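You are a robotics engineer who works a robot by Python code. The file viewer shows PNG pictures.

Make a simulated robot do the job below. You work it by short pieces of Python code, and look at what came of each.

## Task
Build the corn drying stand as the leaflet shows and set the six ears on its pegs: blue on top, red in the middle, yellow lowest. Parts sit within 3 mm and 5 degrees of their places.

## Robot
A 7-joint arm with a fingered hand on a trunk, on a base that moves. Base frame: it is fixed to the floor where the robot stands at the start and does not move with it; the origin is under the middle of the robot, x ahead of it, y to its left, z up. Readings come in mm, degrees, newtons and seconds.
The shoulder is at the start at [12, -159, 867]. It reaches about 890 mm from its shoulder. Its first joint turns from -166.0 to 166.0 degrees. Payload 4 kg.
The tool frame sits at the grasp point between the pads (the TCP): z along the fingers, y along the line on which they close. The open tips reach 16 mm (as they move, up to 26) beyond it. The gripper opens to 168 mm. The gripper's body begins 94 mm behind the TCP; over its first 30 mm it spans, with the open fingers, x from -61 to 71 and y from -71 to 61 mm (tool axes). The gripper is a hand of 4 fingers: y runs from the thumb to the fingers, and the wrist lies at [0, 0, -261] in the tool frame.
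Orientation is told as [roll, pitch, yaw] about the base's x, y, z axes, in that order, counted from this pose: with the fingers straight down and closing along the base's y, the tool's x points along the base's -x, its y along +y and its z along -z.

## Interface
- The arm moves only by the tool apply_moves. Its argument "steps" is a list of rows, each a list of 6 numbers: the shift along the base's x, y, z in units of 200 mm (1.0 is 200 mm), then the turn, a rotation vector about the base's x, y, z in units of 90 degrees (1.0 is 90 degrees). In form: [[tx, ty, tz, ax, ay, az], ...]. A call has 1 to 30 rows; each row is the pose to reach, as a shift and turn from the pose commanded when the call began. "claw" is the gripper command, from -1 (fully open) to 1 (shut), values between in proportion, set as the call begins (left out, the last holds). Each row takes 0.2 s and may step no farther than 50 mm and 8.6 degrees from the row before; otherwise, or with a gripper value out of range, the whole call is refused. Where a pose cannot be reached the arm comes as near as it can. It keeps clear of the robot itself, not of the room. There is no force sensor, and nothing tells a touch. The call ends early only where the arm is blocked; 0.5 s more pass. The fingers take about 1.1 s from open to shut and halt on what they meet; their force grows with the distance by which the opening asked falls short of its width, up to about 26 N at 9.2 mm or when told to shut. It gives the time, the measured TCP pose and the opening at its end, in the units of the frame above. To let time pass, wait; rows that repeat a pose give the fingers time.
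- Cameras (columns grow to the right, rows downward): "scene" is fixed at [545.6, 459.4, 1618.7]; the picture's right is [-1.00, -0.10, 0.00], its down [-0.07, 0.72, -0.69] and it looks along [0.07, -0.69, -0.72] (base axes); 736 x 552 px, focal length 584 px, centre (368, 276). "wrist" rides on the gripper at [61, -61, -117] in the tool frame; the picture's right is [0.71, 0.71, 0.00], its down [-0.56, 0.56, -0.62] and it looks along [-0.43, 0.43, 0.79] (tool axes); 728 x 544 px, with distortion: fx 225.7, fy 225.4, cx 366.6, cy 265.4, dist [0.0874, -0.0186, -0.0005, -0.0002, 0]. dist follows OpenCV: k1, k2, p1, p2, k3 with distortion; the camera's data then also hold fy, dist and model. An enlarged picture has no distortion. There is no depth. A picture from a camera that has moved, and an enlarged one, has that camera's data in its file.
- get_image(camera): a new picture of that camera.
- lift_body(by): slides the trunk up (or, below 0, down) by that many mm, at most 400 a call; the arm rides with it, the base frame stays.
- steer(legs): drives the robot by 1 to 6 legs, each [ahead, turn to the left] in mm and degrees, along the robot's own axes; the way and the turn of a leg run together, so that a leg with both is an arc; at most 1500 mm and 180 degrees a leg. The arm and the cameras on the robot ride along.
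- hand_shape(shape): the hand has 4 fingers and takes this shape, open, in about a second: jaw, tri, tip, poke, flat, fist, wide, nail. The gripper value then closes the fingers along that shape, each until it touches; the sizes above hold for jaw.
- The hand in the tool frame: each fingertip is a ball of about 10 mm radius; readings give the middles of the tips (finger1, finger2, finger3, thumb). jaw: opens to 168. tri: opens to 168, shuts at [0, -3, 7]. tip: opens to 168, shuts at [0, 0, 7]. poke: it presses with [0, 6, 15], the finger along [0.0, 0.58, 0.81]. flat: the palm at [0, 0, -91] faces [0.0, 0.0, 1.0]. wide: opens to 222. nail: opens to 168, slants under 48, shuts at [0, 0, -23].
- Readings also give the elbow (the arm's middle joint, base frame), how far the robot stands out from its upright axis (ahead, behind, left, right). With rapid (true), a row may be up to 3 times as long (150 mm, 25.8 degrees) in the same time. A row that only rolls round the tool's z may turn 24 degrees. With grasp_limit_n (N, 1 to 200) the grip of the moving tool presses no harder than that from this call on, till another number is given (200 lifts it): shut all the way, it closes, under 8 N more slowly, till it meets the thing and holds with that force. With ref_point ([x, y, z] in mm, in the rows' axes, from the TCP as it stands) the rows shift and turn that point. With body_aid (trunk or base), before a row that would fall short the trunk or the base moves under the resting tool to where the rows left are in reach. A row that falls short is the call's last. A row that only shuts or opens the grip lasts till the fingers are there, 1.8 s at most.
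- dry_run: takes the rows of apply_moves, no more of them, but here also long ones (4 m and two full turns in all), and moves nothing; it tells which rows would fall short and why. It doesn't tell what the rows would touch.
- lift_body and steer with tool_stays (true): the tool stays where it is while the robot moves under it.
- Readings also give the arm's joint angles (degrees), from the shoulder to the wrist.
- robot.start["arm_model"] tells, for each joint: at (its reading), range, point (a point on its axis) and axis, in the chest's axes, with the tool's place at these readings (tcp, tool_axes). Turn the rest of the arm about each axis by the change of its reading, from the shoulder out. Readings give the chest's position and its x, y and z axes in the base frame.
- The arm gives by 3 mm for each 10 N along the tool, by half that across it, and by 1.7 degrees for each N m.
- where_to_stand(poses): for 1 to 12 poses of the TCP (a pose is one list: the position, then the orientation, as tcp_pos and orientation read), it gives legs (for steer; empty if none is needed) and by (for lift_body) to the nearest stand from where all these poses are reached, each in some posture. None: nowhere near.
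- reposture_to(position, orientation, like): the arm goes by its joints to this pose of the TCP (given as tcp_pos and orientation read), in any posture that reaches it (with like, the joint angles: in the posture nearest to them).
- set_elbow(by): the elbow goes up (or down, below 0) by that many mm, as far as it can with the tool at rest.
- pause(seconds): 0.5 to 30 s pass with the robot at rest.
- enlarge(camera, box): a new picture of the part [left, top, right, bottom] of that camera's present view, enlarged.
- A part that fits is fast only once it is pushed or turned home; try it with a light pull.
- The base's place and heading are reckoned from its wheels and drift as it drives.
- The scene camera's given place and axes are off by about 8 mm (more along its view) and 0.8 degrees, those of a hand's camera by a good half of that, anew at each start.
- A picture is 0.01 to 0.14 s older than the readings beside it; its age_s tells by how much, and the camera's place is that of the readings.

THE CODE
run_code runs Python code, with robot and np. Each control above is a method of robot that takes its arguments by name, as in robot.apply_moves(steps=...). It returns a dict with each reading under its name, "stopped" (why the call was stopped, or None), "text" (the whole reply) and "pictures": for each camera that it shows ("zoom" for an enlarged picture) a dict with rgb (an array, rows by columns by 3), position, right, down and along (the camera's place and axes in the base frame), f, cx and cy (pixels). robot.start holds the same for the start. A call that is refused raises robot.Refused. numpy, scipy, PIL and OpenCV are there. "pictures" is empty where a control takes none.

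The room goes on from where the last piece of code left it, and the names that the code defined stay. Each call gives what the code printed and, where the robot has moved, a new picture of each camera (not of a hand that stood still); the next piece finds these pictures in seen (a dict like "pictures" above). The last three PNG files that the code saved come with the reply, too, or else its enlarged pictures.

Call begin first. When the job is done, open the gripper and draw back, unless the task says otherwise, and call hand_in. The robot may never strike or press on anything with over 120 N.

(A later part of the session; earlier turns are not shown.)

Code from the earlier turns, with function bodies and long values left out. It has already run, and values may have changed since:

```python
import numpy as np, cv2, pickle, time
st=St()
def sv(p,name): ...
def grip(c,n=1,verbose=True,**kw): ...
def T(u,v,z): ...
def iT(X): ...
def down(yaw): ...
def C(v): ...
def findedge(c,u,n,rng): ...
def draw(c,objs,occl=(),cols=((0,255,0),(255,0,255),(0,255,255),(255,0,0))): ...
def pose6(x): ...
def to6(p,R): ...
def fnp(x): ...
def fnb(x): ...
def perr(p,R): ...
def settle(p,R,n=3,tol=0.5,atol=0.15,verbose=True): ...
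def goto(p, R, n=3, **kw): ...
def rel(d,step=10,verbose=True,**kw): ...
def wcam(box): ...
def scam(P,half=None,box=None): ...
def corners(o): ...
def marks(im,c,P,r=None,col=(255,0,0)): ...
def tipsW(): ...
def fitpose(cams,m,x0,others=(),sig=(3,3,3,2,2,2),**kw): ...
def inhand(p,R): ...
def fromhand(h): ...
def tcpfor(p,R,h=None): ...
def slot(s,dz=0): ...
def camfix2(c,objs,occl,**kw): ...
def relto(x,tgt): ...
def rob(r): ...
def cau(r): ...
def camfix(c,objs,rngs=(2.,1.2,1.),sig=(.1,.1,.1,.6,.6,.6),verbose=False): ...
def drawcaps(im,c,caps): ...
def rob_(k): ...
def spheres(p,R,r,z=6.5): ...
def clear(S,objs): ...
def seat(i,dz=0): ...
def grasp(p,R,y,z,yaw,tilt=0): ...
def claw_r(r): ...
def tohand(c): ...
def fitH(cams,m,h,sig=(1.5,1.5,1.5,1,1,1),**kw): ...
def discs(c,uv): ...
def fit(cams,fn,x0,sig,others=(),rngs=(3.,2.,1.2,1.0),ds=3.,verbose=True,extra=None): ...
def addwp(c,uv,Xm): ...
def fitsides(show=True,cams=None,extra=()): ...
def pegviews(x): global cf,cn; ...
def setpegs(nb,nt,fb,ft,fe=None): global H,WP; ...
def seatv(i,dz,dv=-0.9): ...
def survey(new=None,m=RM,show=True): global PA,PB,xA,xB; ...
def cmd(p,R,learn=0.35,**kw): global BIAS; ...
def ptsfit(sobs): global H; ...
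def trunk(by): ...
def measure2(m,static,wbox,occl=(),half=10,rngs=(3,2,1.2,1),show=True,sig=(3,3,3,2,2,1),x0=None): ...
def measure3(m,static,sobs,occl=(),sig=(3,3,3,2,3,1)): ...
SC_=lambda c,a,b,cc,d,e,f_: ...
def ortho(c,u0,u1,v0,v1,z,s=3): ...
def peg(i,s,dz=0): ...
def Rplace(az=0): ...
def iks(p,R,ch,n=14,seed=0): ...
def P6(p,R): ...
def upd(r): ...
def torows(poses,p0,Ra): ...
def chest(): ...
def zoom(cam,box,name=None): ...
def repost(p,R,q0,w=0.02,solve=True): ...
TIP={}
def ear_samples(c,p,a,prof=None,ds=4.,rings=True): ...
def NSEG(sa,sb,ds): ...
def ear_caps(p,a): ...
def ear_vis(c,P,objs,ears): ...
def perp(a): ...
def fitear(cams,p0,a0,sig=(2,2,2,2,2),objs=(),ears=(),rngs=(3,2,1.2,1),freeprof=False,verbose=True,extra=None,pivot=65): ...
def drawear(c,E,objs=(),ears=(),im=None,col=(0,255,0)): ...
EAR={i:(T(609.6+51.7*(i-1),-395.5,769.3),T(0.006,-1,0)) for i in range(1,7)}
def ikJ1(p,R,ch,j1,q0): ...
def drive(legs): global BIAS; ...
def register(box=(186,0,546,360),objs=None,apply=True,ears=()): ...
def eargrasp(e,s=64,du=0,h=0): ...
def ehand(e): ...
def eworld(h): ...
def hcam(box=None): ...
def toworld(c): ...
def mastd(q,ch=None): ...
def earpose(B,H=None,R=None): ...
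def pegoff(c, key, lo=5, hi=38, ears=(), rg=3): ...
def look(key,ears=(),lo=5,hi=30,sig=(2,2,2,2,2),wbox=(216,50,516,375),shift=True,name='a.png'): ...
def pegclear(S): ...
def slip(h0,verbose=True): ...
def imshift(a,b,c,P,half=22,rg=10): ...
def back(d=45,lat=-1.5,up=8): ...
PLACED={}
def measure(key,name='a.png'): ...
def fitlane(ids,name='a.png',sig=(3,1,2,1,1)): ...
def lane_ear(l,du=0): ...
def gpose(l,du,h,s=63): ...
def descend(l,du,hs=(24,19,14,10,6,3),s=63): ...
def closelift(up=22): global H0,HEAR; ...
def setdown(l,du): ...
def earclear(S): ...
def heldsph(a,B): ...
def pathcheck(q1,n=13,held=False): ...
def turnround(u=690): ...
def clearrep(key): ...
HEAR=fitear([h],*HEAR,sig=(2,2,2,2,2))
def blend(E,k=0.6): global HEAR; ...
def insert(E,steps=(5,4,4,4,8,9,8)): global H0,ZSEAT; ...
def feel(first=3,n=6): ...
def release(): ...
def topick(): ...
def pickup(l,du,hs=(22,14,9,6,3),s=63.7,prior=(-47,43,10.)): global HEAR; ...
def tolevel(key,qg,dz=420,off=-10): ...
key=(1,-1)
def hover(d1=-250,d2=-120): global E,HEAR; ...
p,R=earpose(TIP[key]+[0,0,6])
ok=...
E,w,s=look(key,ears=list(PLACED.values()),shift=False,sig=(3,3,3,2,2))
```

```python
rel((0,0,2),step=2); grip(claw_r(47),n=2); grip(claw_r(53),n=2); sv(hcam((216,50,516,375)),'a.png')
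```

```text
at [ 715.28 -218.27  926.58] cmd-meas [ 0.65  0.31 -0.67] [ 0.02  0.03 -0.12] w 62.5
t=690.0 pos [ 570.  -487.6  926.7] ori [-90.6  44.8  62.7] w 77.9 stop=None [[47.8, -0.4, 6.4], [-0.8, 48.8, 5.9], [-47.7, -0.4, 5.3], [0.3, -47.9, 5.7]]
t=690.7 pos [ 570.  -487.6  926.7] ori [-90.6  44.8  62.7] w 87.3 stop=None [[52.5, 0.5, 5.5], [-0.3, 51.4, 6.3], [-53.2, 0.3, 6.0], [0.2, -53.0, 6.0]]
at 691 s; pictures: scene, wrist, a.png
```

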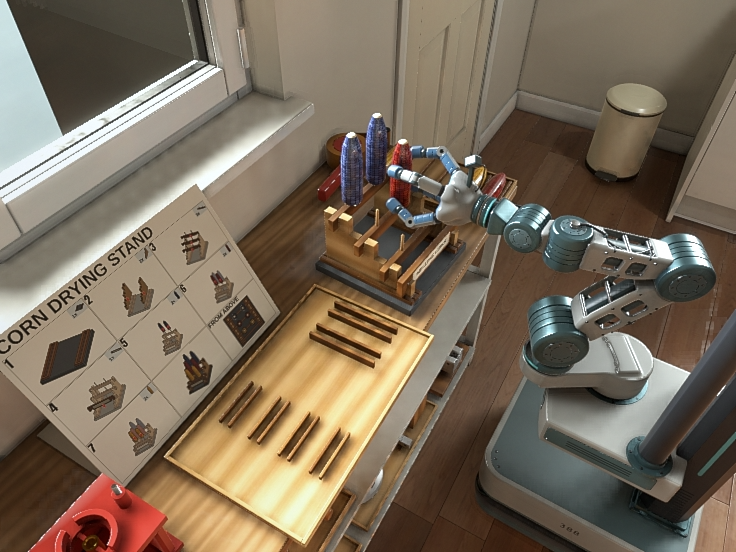

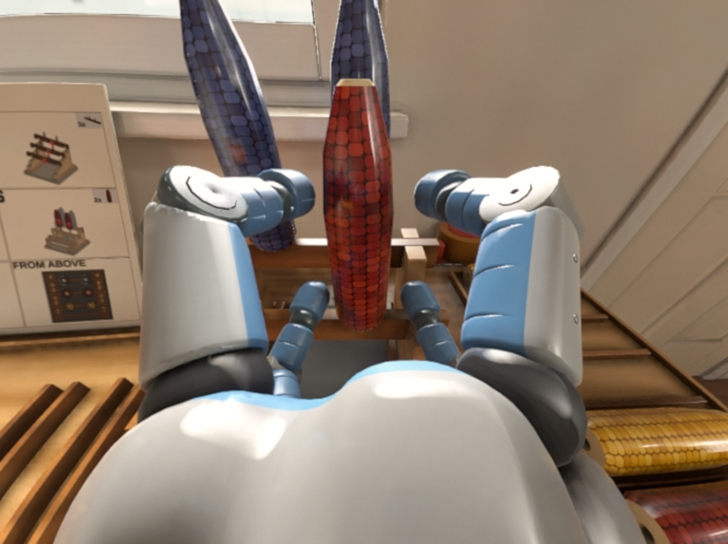

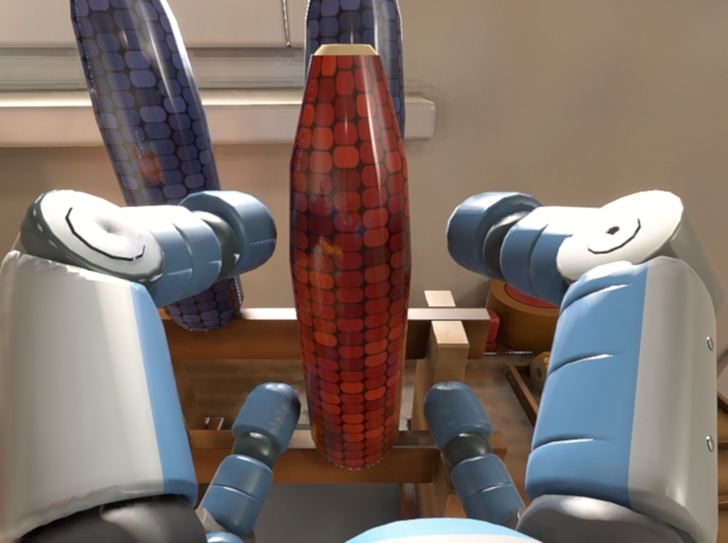

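```python
back(46,lat=3,up=25)
PLACED[key]=measure(key,'b.png')
trunk(370)
topick()
EAR[2]=lane_ear(2,-5.5)
cmd(T(620,-470,900),down(45.3),step=30); cmd(*gpose(1,-7,60),step=25); cmd(*gpose(1,-7,36),step=12); print(st.last['joint angles'])
o=fitlane([1,2],sig=(4,1,2,1,1))
```

```text
at [ 670.53 -212.08  951.48] [-0.3   0.24 -0.57] [-42.3, 11.1, -54.7, 134.0, 33.9, 8.6, 129.2]
wristfix [-0.87  1.73  0.8 ]
earfit [ 0.45  0.03 -1.11  0.18  0.  ] [(89, 0.27), (71, 0.22)]
butt-seat [-0.13  0.22 -1.11] tilt deg [-0.07  0.16]
trunk [ 670.44 -210.59 1320.58] cmd-meas [-0.21 -1.24  0.33] None
at [ 740.76 -259.25 1369.48] target-meas [-0.76 -0.75  1.1 ] [-0.09  0.08  0.06] w 87.1
[[ 741  759  773  783  788  789  786  778  767  752  734  713  690]
 [-258 -270 -283 -298 -314 -331 -350 -369 -388 -408 -429 -449 -470]
 [1370 1345 1319 1293 1267 1242 1218 1195 1175 1157 1142 1129 1120]
 [1304 1269 1246 1231 1214 1182 1161 1147 1133 1117 1108 1103 1100]
 [ 249  212  192  187  154  141  143  126  136  141  148  179  194]
 [ 188  200  215  231  249  268  288  308  329  350  371  392  412]]
ik [  30.  -17.    9.   73.    0.   98. -149.] 0.0
at [ 689.15 -470.06 1120.28] [30.5, -18.7, 8.8, 73.2, 0.6, 97.9, -149.1] [ 0.85  0.06 -0.28] None
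t=706.7 pos [ 448.2 -709.4 1120.5] ori [ 0.  0. 22.] w 70.4 stop=None [[44.1, -0.2, 6.4], [0.0, 44.1, 6.8], [-44.9, 0.3, 6.3], [-0.4, -43.9, 7.0]]
at [ 618.55 -472.1   900.78] target-meas [ 1.45  2.1  -0.78] [-0.07 -0.07  0.13] w 70.4
at [ 604.08 -460.13  832.58] target-meas [-1.06 -1.06  1.49] [-0.07 -0.07  0.13] w 70.4
at [ 602.49 -460.49  810.18] target-meas [ 0.53 -0.71 -0.11] [-0.07 -0.07  0.13] w 70.4
[40.0, -31.1, 14.2, 134.5, -0.1, 31.3, -145.6]
earfit [ 3.04 -0.09 -2.36 -0.12 -0.27] [(84, 0.14)]
1 [ 606.5  -395.86  767.52] [ 0. -1.  0.] mid [ 606.64 -459.86  767.52]
earfit [-0.79  0.65 -1.05 -0.07 -0.  ] [(59, 0.07)]
2 [ 656.8  -396.76  767.35] [ 0.01 -1.   -0.01] mid [ 657.21 -460.76  766.72]
at 711 s; pictures: scene, wrist, b.png, a.png
```

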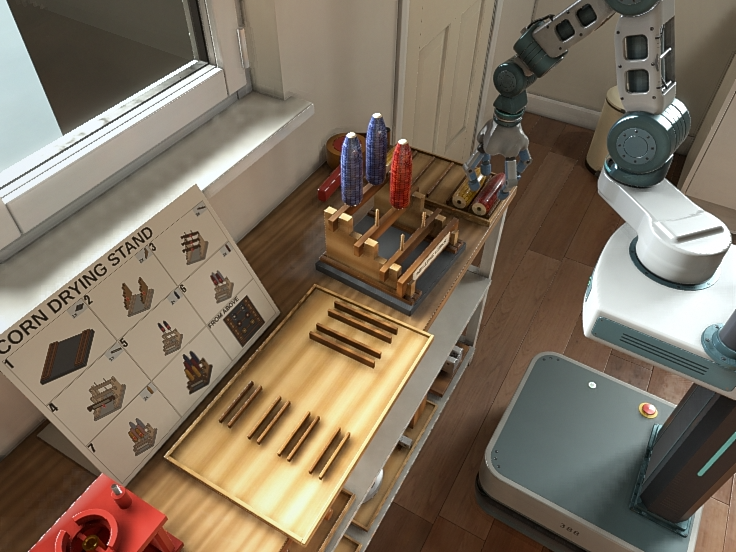

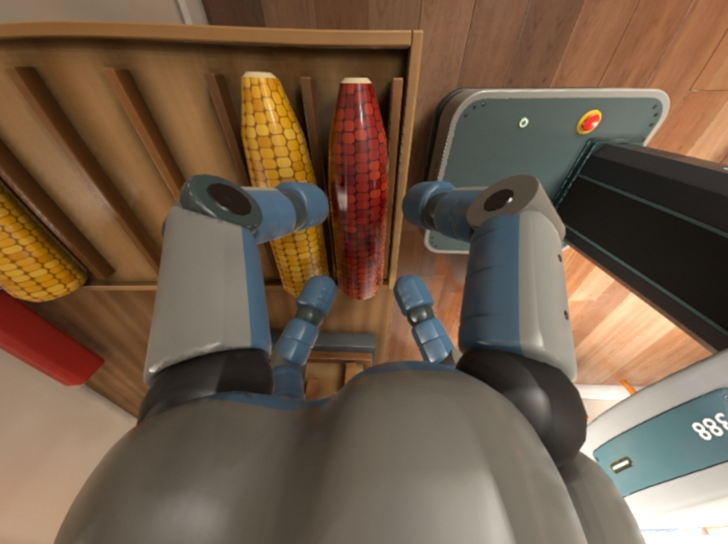

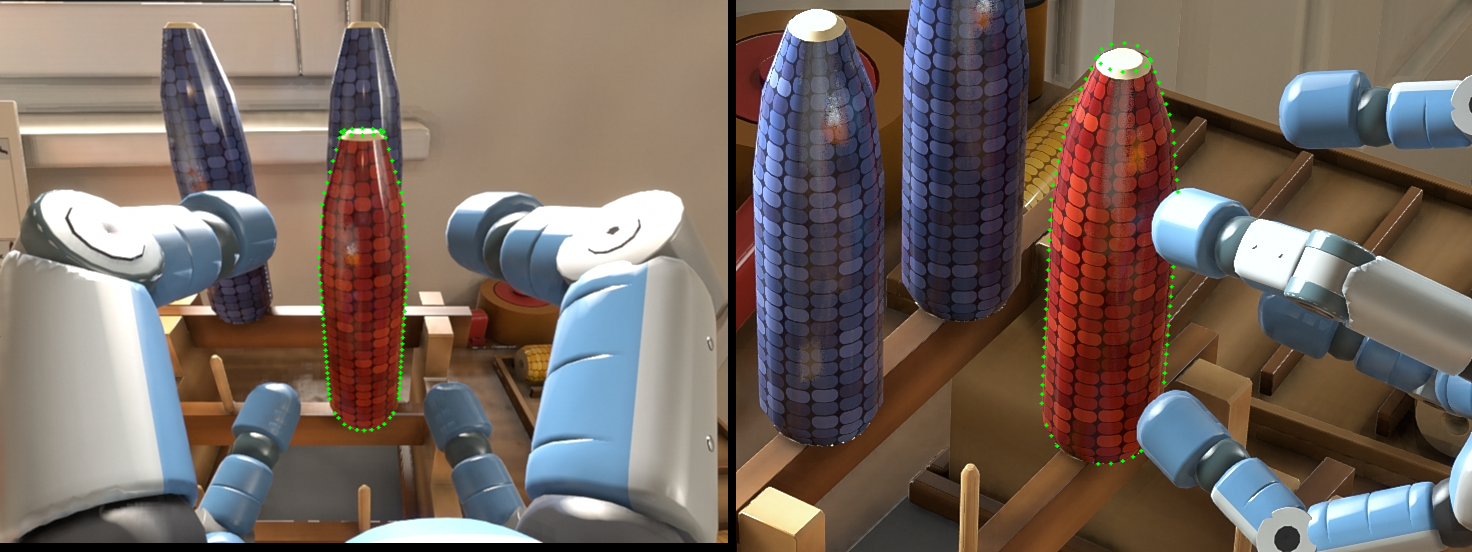

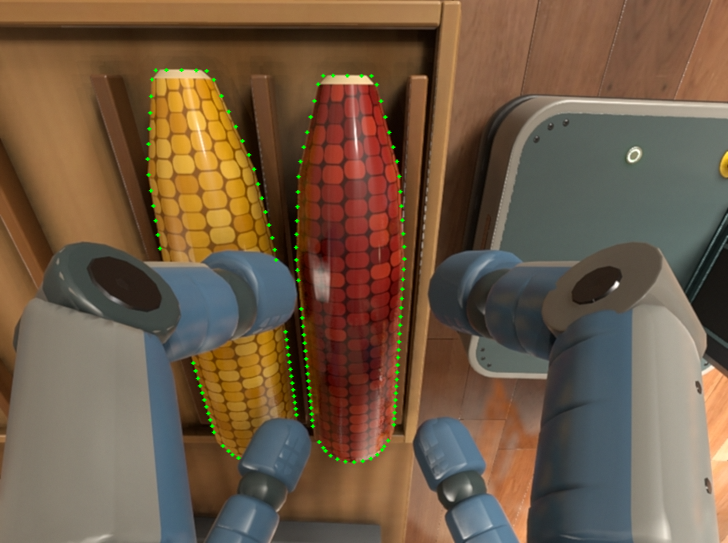

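```python
descend(1,-9,hs=(24,18),s=62); pickup(1,-7,hs=(13,9,6,3),s=62)
```

```text
at [ 599.9  -460.29  799.18] target-meas [ 1.11  0.09 -1.1 ] [-0.07  0.07  0.13] w 70.4
at [ 600.24 -460.58  792.08] target-meas [ 0.77  0.38 -0.  ] [-0.07  0.07  0.13] w 70.4
[[44.1, -0.2, 6.4], [0.0, 44.1, 6.8], [-44.7, 0.5, 6.2], [-0.4, -43.9, 7.0]]
at [ 603.51 -459.83  788.28] target-meas [-0.5  -0.36 -1.2 ] [0.07 0.5  0.13] w 68.8
at [ 604.4  -460.65  784.88] target-meas [-1.39  0.45 -1.8 ] [0.07 0.5  0.13] w 70.0
at [ 602.42 -460.08  782.98] target-meas [ 0.59 -0.12 -2.9 ] [0.07 0.35 0.13] w 69.7
at [ 602.23 -460.38  777.28] target-meas [ 0.78  0.19 -0.2 ] [-0.    0.14  0.13] w 70.8
[[44.1, -0.2, 6.4], [0.0, 44.1, 6.8], [-44.3, -0.3, 5.4], [-0.2, -44.0, 6.3]]
t=719.4 pos [ 370.4 -665.5  777.6] ori [-0.1  0.  22. ] w 66.1 stop=None [[36.4, 0.1, 7.3], [-0.5, 36.3, 7.2], [-44.4, -0.1, 6.0], [-0.5, -44.4, 6.3]]
[[34.2, -0.4, 5.8], [0.3, 33.1, 6.3], [-42.2, 0.1, 6.1], [-0.9, -41.9, 5.9]] 64.1
at [ 602.95 -459.53  782.88] cmd-meas [ 0.43 -0.9  -0.93] [0.07 0.07 0.13] w 64.1
slip px [(0, 0, 1.0), (0, 0, 1.0), (0, 0, 0.98), (0, 0, 0.99)]
[[34.2, -0.4, 5.8], [0.3, 33.1, 6.3], [-42.2, 0.1, 6.1], [-0.9, -41.9, 5.9]]
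at [ 604.47 -461.05  806.98] cmd-meas [-1.1   0.62 -0.03] [0.07 0.07 0.13] w 64.1
slip px [(0, 0, 1.0), (0, 0, 0.99), (0, 0, 0.96), (0, 0, 0.98)]
[[34.2, -0.4, 5.8], [0.3, 33.1, 6.3], [-42.2, 0.1, 6.1], [-0.9, -41.9, 5.9]]
earfit [-0.19  0.43 -1.04 -0.04  0.3 ] [(59, 0.2)]
(array([-47.63,  43.84,   9.9 ]), array([ 0.71, -0.71, -0.01]))
[ 606.97 -396.38  797.  ] [ 0.   -1.    0.01]
at 724 s; pictures: scene, wrist, a.png
```

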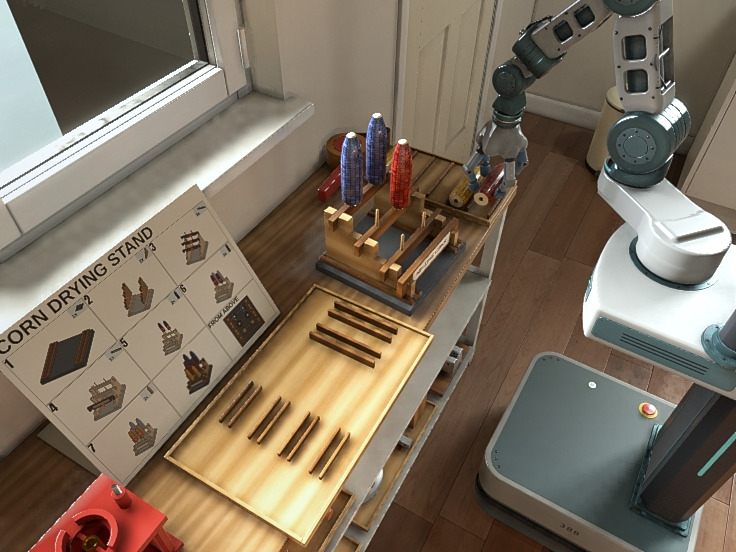

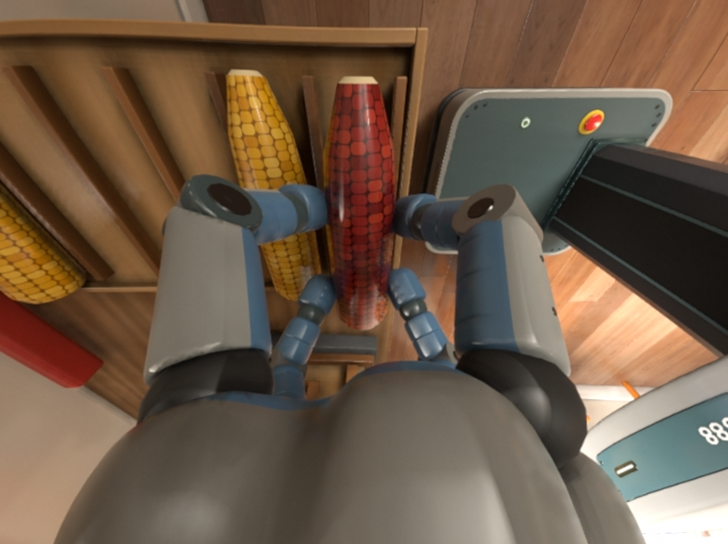

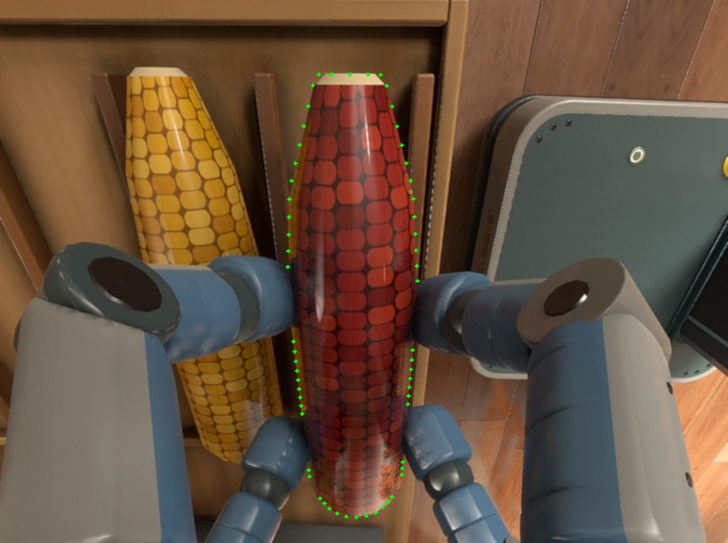

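```python
EAR.pop(1); EAR[2]=lane_ear(2,5)
key=(1,1); clearrep(key)
tolevel(key,[-51,10,-31,114,44,5,130])
```

```text
38 0 100 73.1 75 [47.1, 34.4, 15.5]
38 0 50 36.2 37 [46.9, 34.1, 15.4]
38 0 0 8.9 11 [46.9, 34.1, 15.4]
38 20 5 15.6 19 [62.9, 52.8, 22.5]
38 48 25 42.2 44 [87.3, 79.8, 37.9]
50 0 100 70.4 73 [42.1, 38.5, 8.5]
50 0 50 34.4 36 [41.8, 38.2, 8.5]
50 0 0 9.6 14 [41.8, 38.2, 8.4]
50 20 5 17.3 20 [58.7, 56.1, 14.8]
50 48 25 41.7 43 [84.1, 82.4, 32.2]
at [ 604.86 -462.73  879.88] target-meas [-0.39  1.68  0.12] [-0.    0.14 -0.17] w 64.1
at [ 689.61 -469.87  981.58] target-meas [ 0.39 -0.13 -1.58] [ 0.07  0.07 -0.17] w 64.0
at [ 689.93 -469.62  981.08] target-meas [ 0.07 -0.38 -1.08] [-0.05  0.13  0.03] w 64.0
at [ 689.92 -469.84  979.38] target-meas [ 0.08 -0.16  0.62] [ 0.03  0.3  -0.07] w 63.4
at [ 690.27 -469.9   979.28] target-meas [-0.27 -0.1   0.72] [ 0.07  0.12 -0.07] w 63.4
at [ 689.72 -469.38  981.08] target-meas [ 0.28 -0.62 -1.08] [-0.16 -0.11 -0.17] w 63.4
at [ 690.17 -469.41 1099.68] target-meas [-0.17 -0.59  0.32] [ 0.08  0.06 -0.17] w 63.7
[0.7, 24.7, 9.1, 77.1, -0.1, 93.8, 118.0] [[34.2, -0.4, 5.8], [0.3, 33.1, 6.3], [-42.2, 0.1, 6.1], [-0.9, -41.9, 5.9]]
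slip px [(5, 1, 0.57), (0, 0, 0.84), (0, 0, 0.41), (14, 6, 0.37)]
[-53.  11. -31. 109.  45.   9. 126.] 0.002020778964642206
at [ 768.8  -370.27 1138.68] target-meas [-0.93  1.64  1.97] [-0.2  0.1  0.2] w 63.5
[0.8, -2.3, -2.6, 87.1, 23.2, 71.7, 118.0]
[[ 768  779  788  794  797  797  794  787  778  766  750  732  712]
 [-368 -345 -322 -299 -276 -254 -233 -212 -193 -175 -160 -146 -134]
 [1139 1154 1171 1189 1209 1230 1251 1274 1296 1319 1342 1365 1388]
 [1088 1098 1111 1125 1142 1160 1179 1199 1221 1243 1266 1289 1312]
 [ 100   86   78   80   86   95  111  131  154  179  201  225  250]
 [ 336  320  304  287  271  255  239  223  209  194  181  170  159]]
ik [-53.  11. -31. 109.  45.   9. 126.] 0.0
at [ 712.52 -134.06 1388.58] [-52.1, 8.3, -31.3, 108.6, 46.7, 8.9, 125.4] [-0.66  0.34 -1.62] None
[[34.2, -0.4, 5.8], [-0.1, 34.4, 5.2], [-42.2, 0.1, 6.1], [-0.9, -41.9, 5.9]]
at 744 s; pictures: scene, wrist, 1225_zoom.png
```

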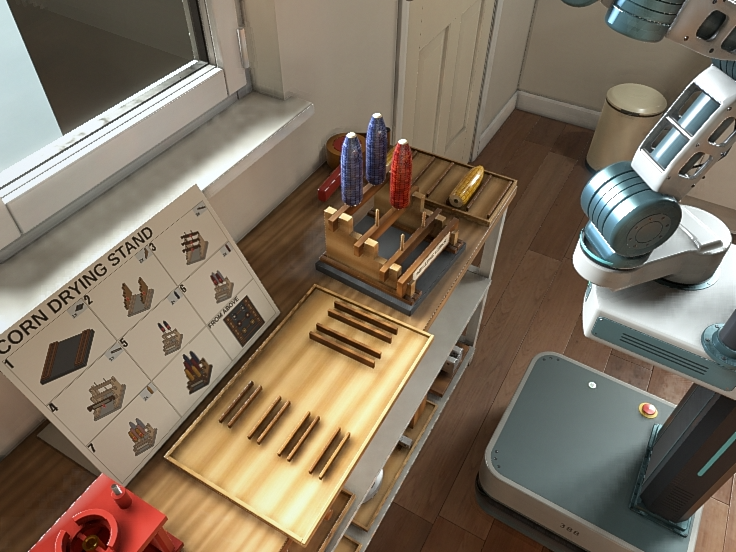

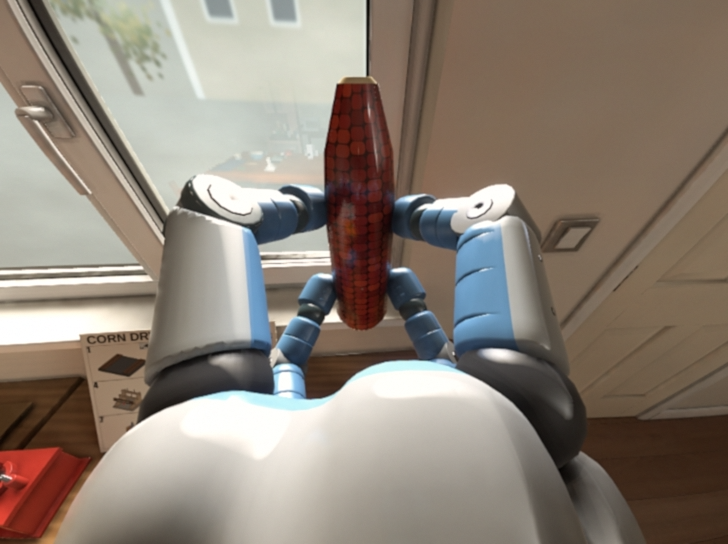

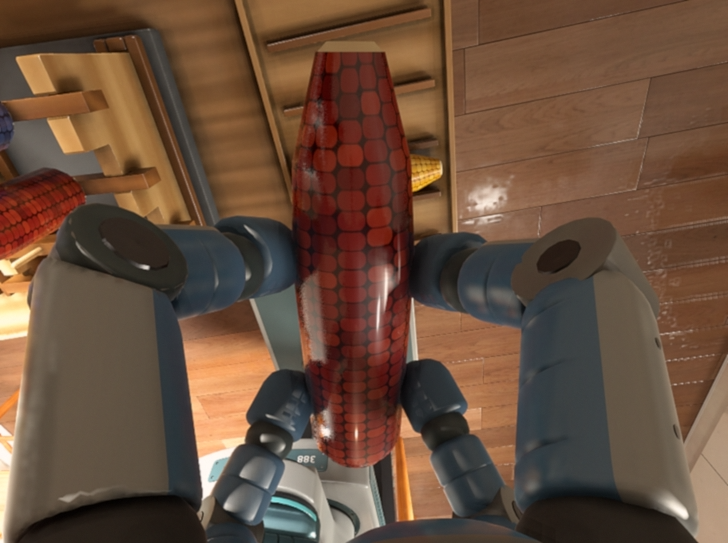

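```python
hover()
```

```text
trunk [ 711.98 -134.07 1138.18] cmd-meas [-0.12  0.35 -1.22] None
earfit [ 0.09 -1.46 -0.55  0.2  -1.21] [(58, 0.12)]
(array([-47.91,  44.32,   9.99]), array([ 0.71, -0.71,  0.02])) [ -9.23  -0.47 170.78]
trunk [ 710.98 -132.76 1018.28] cmd-meas [ 0.88 -0.96 -1.32] None
at [ 721.53 -134.77  992.58] target-meas [-1.13  1.06 -0.32] [-0.06 -0.35 -0.04] w 63.5
[-50.9, 9.4, -31.9, 115.4, 44.0, 4.0, 130.7] 163
scenefix [-0.01 -0.03  0.02  0.02  0.03  0.09]
peg in wrist: off 0.8 width 6.4
peg in scene: off -0.3 width 6.2
earfit [ 0.85  2.02 -0.15  0.34  0.79] [(58, 0.43), (57, 0.15)]
butt-tip [-0.46 -0.21 25.12] axis [-0.01 -0.    1.  ]  by hand [ 0.74 -0.98 25.25]
at 752 s; pictures: scene, wrist, a.png
```

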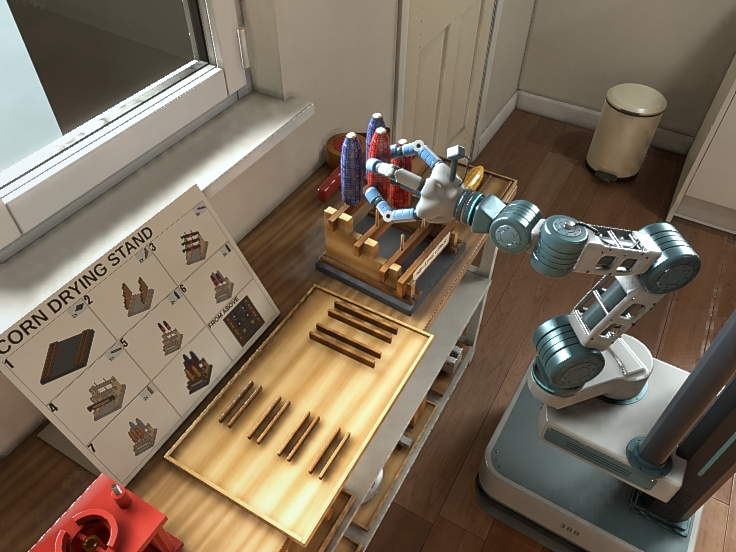

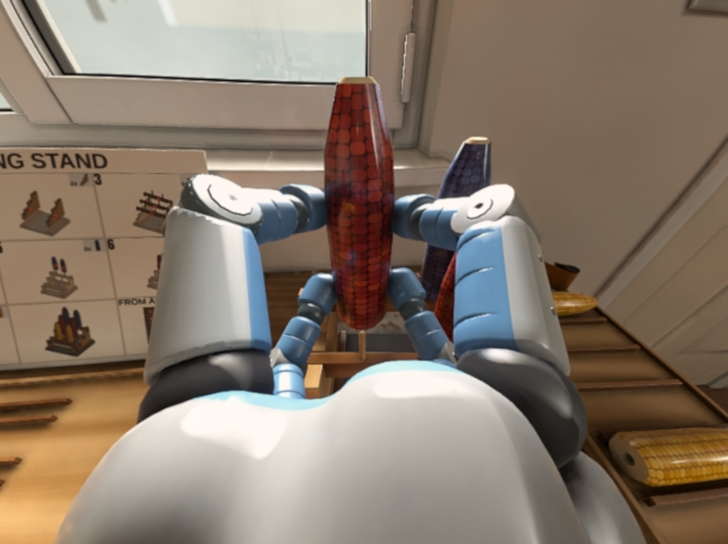

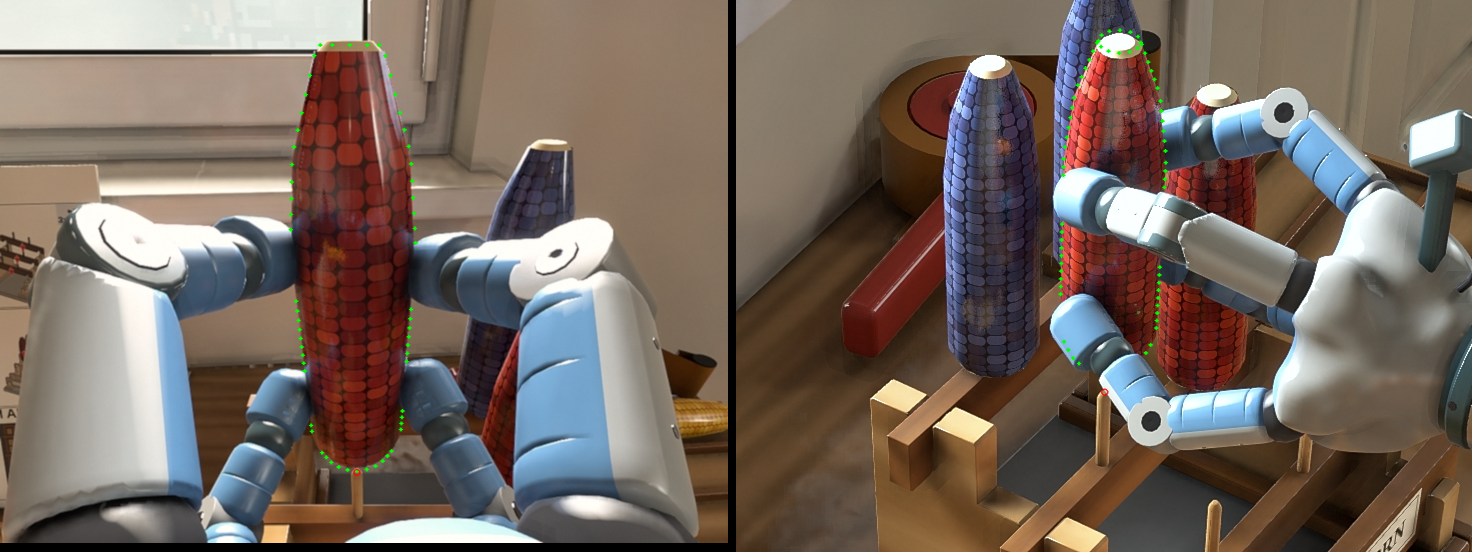

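```python
blend(E,0.6); HEAR=(HEAR[0]-1.5*HEAR[1],HEAR[1])
p,R=earpose(TIP[key]+[0,0,6]); cmd(p,R,step=7)
E,w,s=look(key,ears=list(PLACED.values()),lo=18,hi=36)
```

```text
at [ 721.66 -134.83  976.38] target-meas [ 0.04  0.65 -1.44] [-0.06  0.17 -0.04] w 63.7
scenefix [-0.01 -0.03  0.02  0.01  0.01  0.05]
peg in wrist: off 0.2 width 6.4
peg in scene: off -0.9 width 5.4
earfit [-0.31  0.45  0.21  0.42  0.37] [(67, 0.17), (65, 0.26)]
butt-tip [ 0.44 -1.1   7.69] axis [-0.01  0.    1.  ]  by hand [ 0.16 -0.57  7.47]
at 753 s; pictures: scene, wrist, a.png
```

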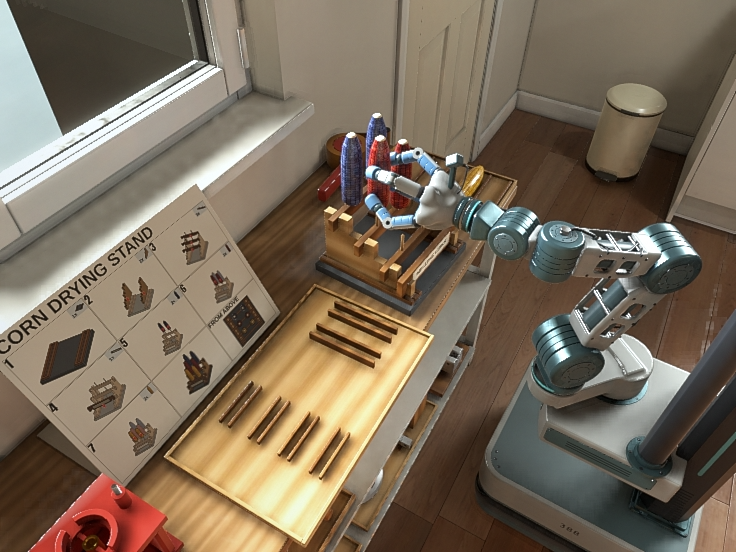

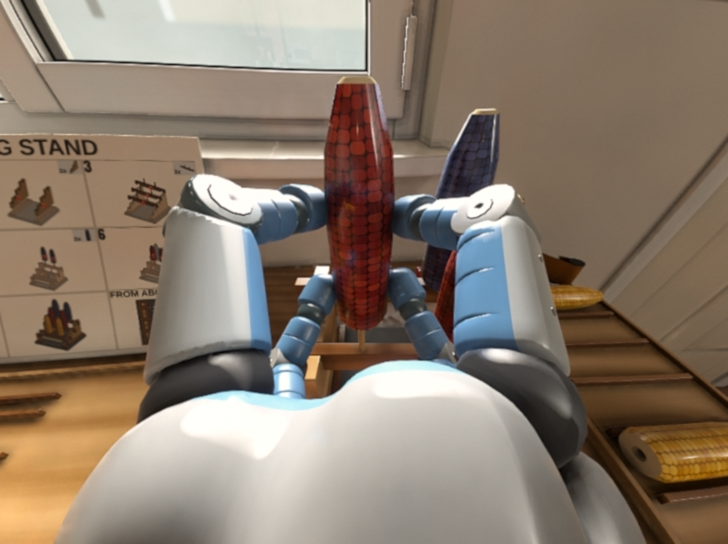

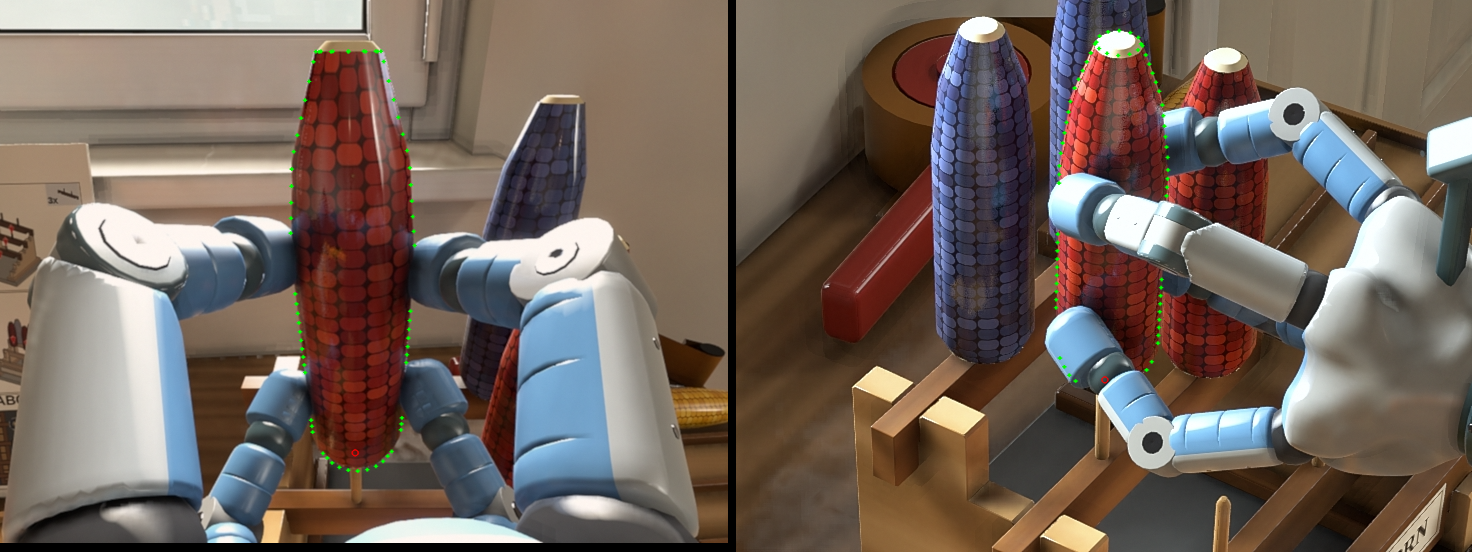

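```python
def seatear():
    global E
    insert(E); ok=False
    if abs(st.p[2]-ZSEAT)<10: ok=feel(first=max(1,st.cp[2]-ZSEAT-2.5))
    print(ok,st.p[2]-ZSEAT)
    E,w,s=look(key,ears=list(PLACED.values()),shift=False,sig=(3,3,3,2,2))
seatear()
```

```text
at [ 722.   -134.35  976.68] cmd-meas [-0.97  1.55 -1.98] [-0.06  0.17 -0.04] w 63.7
at [ 721.61 -133.43  969.98] cmd-meas [-0.58  0.63 -0.28] [-0.06  0.17 -0.04] w 63.7
slip px [(0, 0, 1.0), (0, 0, 0.99), (0, 0, 0.99), (0, 0, 0.99)]
at [ 722.62 -133.    965.28] cmd-meas [-1.59  0.2   0.42] [-0.06  0.17 -0.04] w 63.7
slip px [(0, 0, 1.0), (0, 0, 0.99), (0, 0, 0.99), (0, 0, 0.98)]
at [ 723.3  -133.58  962.78] cmd-meas [-2.27  0.77 -1.08] [-0.06  0.17 -0.04] w 63.8
slip px [(0, 0, 1.0), (0, 0, 0.98), (0, 0, 0.99), (0, 0, 0.97)]
at [ 721.66 -132.54  958.88] cmd-meas [-0.63 -0.26 -1.18] [-0.06  0.24 -0.11] w 63.8
slip px [(0, 0, 1.0), (0, 0, 0.98), (0, 0, 0.99), (0, 0, 0.95)]
at [ 721.83 -133.45  950.88] cmd-meas [-0.8   0.64 -1.18] [-0.06  0.24 -0.11] w 63.8
slip px [(0, 0, 0.99), (0, 0, 0.98), (0, 0, 0.98), (0, 0, 0.93)]
at [ 721.11 -132.78  940.78] cmd-meas [-0.08 -0.03 -0.08] [ 0.05  0.31 -0.08] w 63.8
slip px [(-1, -6, 0.96), (0, 0, 0.96), (0, 0, 0.98), (0, 0, 0.92)]
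at [ 721.55 -132.04  934.68] cmd-meas [-0.53 -0.76 -1.98] [ 0.05  0.31 -0.08] w 63.3
slip px [(-2, -11, 0.94), (0, 0, 0.96), (0, 0, 0.98), (0, 0, 0.9)]
to seat 8.5 [[34.2, -0.4, 5.8], [-0.3, 33.8, 6.0], [-42.2, 0.1, 6.1], [-0.9, -41.9, 5.9]]
at [ 720.5  -132.38  929.28] cmd-meas [ 0.52 -0.42 -0.59] [0.06 0.38 0.05] w 63.6
at [ 719.86 -133.42  927.38] cmd-meas [ 1.17  0.61 -0.19] [-0.05  0.31  0.02] w 63.5
  ear moved [-0.47  0.94] 0.87
at [ 719.87 -133.2   926.38] cmd-meas [ 1.15  0.39 -0.69] [ 0.06  0.45 -0.02] w 63.4
  ear moved [0.91 0.96] 0.94
at [ 719.7  -133.05  925.88] cmd-meas [ 1.32  0.25 -1.69] [0.06 0.38 0.05] w 63.4
  ear moved [-0.38  0.58] 0.9
at [ 719.74 -133.14  925.68] cmd-meas [ 1.28  0.34 -2.99] [-0.04  0.46 -0.02] w 63.4
  ear moved [ 0.01 -0.  ] 0.95
seated
True -0.5135339501986209
scenefix [-0.02 -0.01  0.04  0.05  0.02  0.09]
earfit [-0.73 -0.57  0.3   0.52  0.44] [(64, 0.17), (62, 0.19)]
butt-tip [  0.08   0.31 -42.87] axis [-0.02  0.    1.  ]  by hand [ -1.43   1.08 -43.18]
at 767 s; pictures: scene, wrist, a.png
```

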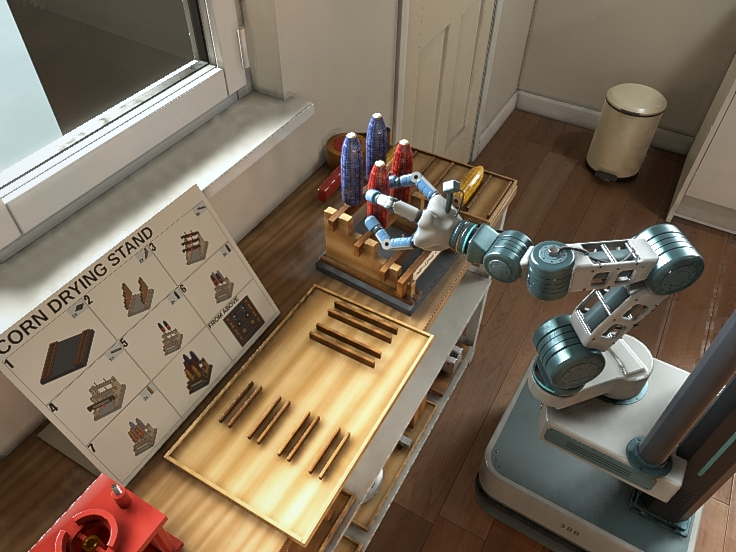

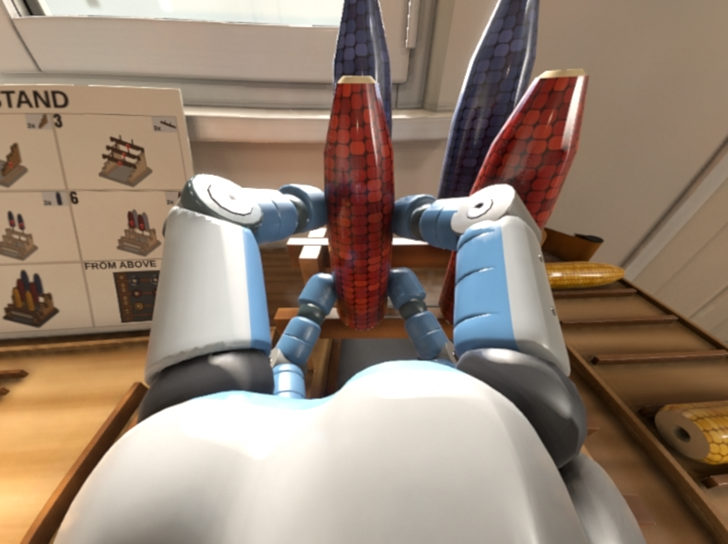

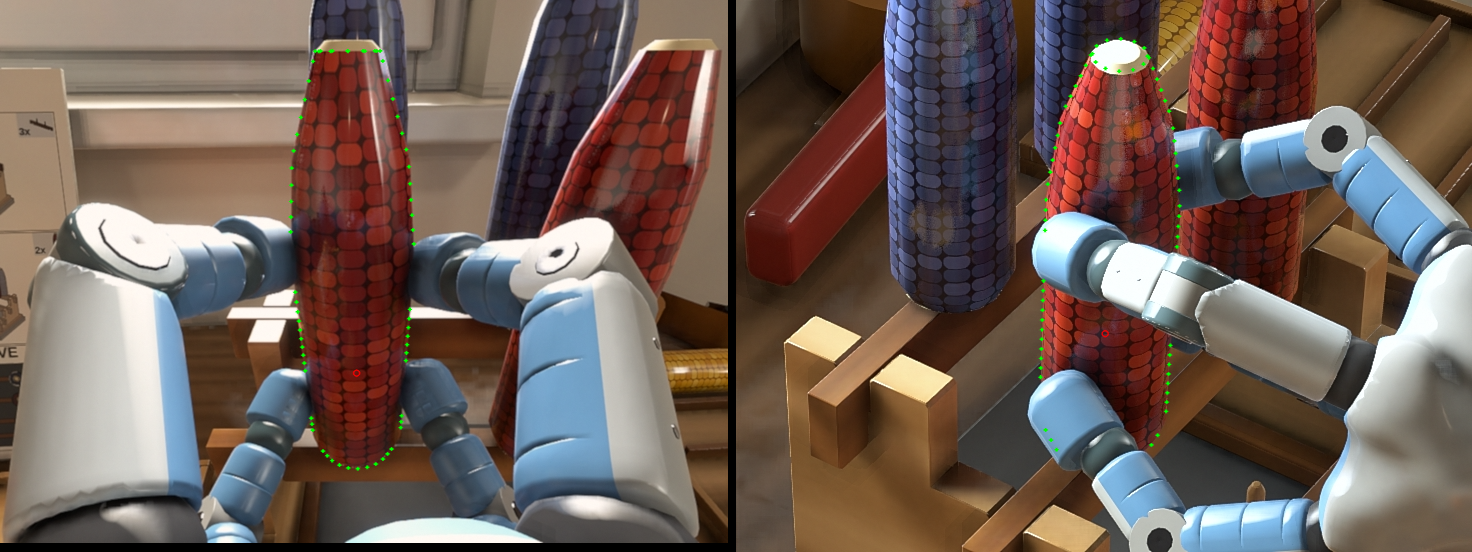

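```python
rel((0,0,2.3),step=2); grip(claw_r(47),n=2); grip(claw_r(51.5),n=2); sv(hcam((216,50,516,375)),'a.png')
```

```text
at [ 719.44 -132.95  925.78] cmd-meas [ 1.59  0.14 -0.79] [-0.04  0.46  0.08] w 63.4
t=769.6 pos [ 608.4 -409.9  925.7] ori [-91.   44.7  62.2] w 72.1 stop=None [[42.2, 0.3, 6.6], [-0.4, 42.4, 6.2], [-44.4, 0.4, 5.7], [-0.4, -44.7, 5.5]]
t=770.3 pos [ 608.4 -410.2  925.7] ori [-91.1  44.7  62.2] w 83.4 stop=None [[50.8, -0.5, 7.1], [0.7, 50.8, 6.8], [-50.7, 0.3, 6.8], [-0.6, -50.9, 7.4]]
at 770 s; pictures: scene, wrist, a.png
```

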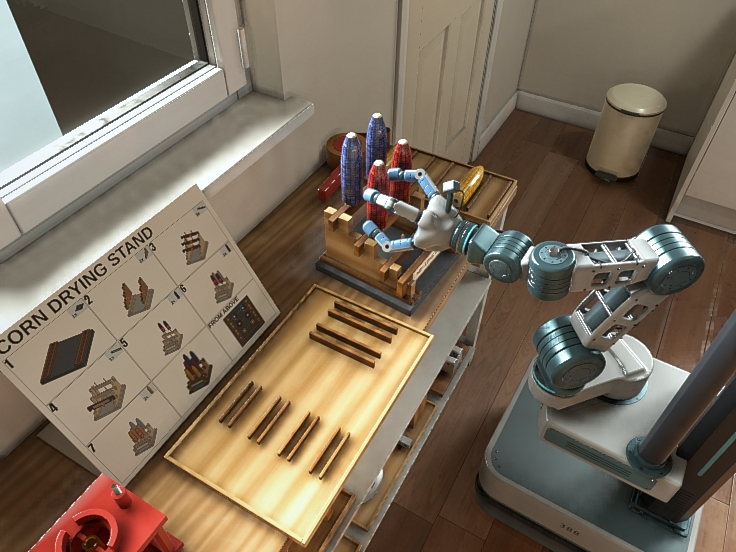

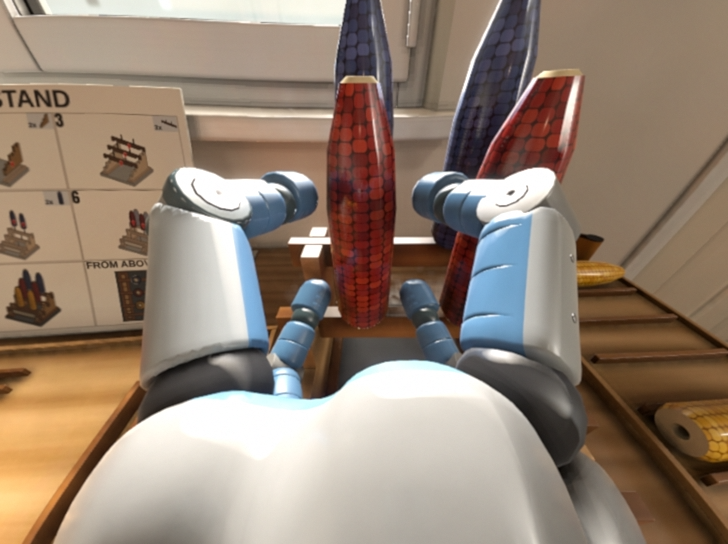

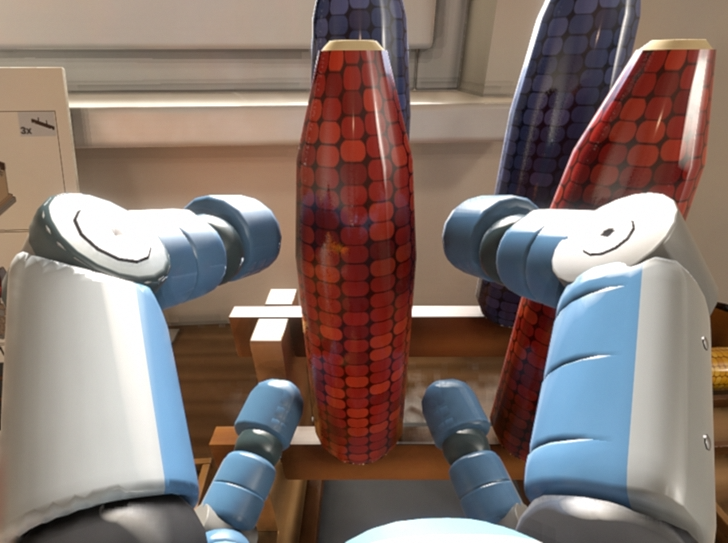

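```python
back(46,lat=2,up=25)
PLACED[key]=measure(key,'b.png')
trunk(370)
topick()
cmd(T(780,-470,900),down(45.3),step=30); cmd(*gpose(6,5,60),step=25); cmd(*gpose(6,5,36),step=12); print(st.last['joint angles'])
o=fitlane([5],sig=(4,1,2,1,1)); print(iT(st.p))
```

```text
at [ 675.27 -126.83  950.08] [-0.   -0.85 -0.09] [-59.8, 11.3, -39.3, 128.7, 50.8, -0.3, 134.7]
wristfix [-1.36 -0.85  0.65]
earfit [ 1.35 -0.17 -0.38 -0.14 -0.1 ] [(91, 0.25), (74, 0.21)]
butt-seat [-0.54  1.41 -0.38] tilt deg [ 0.14 -0.09]
trunk [ 675.9  -128.3  1320.18] cmd-meas [-0.63  0.62 -0.19] None
at [ 741.07 -261.51 1369.38] target-meas [-1.07  1.51  0.8 ] [ 0.21  0.13 -0.11] w 83.8
[[ 741  759  773  783  788  789  786  778  767  752  734  713  690]
 [-259 -270 -283 -297 -312 -329 -347 -367 -386 -407 -428 -449 -470]
 [1370 1345 1319 1293 1267 1242 1218 1195 1175 1157 1142 1129 1120]
 [1304 1269 1247 1232 1215 1183 1161 1148 1134 1117 1108 1103 1100]
 [ 249  212  192  187  154  140  142  125  135  140  148  179  194]
 [ 194  206  219  235  252  270  289  309  330  350  371  392  412]]
ik [  30.  -17.    9.   72.    0.   99. -149.] 0.0
at [ 690.2  -470.48 1120.58] [31.0, -19.4, 9.2, 72.7, 0.0, 98.0, -148.4] [-0.2   0.48 -0.58] None
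t=787.2 pos [ 447.9 -709.7 1120.8] ori [-0.2 -0.1 21.9] w 67.1 stop=None [[42.3, 0.1, 5.7], [0.4, 43.3, 7.1], [-42.6, -0.2, 7.1], [0.6, -43.7, 7.3]]
at [ 779.28 -465.64  898.08] target-meas [ 0.72 -4.36  1.92] [0.07 0.07 0.23] w 68.4
at [ 874.24 -457.52  833.38] target-meas [ 0.07 -1.78  0.69] [0.07 0.07 0.33] w 68.4
at [ 876.1  -460.09  810.38] target-meas [-1.79  0.8  -0.31] [0.14 0.14 0.23] w 68.4
[21.9, -13.2, 61.9, 49.7, 0.0, 68.3, -145.3]
earfit [ 1.01 -0.16 -0.77 -0.   -0.31] [(86, 0.14)]
5 [ 873.49 -395.53  767.81] [ 0.01 -1.   -0.  ] mid [ 873.81 -459.53  767.52]
[ 876.1  -460.09  810.38]
at 792 s; pictures: scene, wrist, b.png, a.png
```

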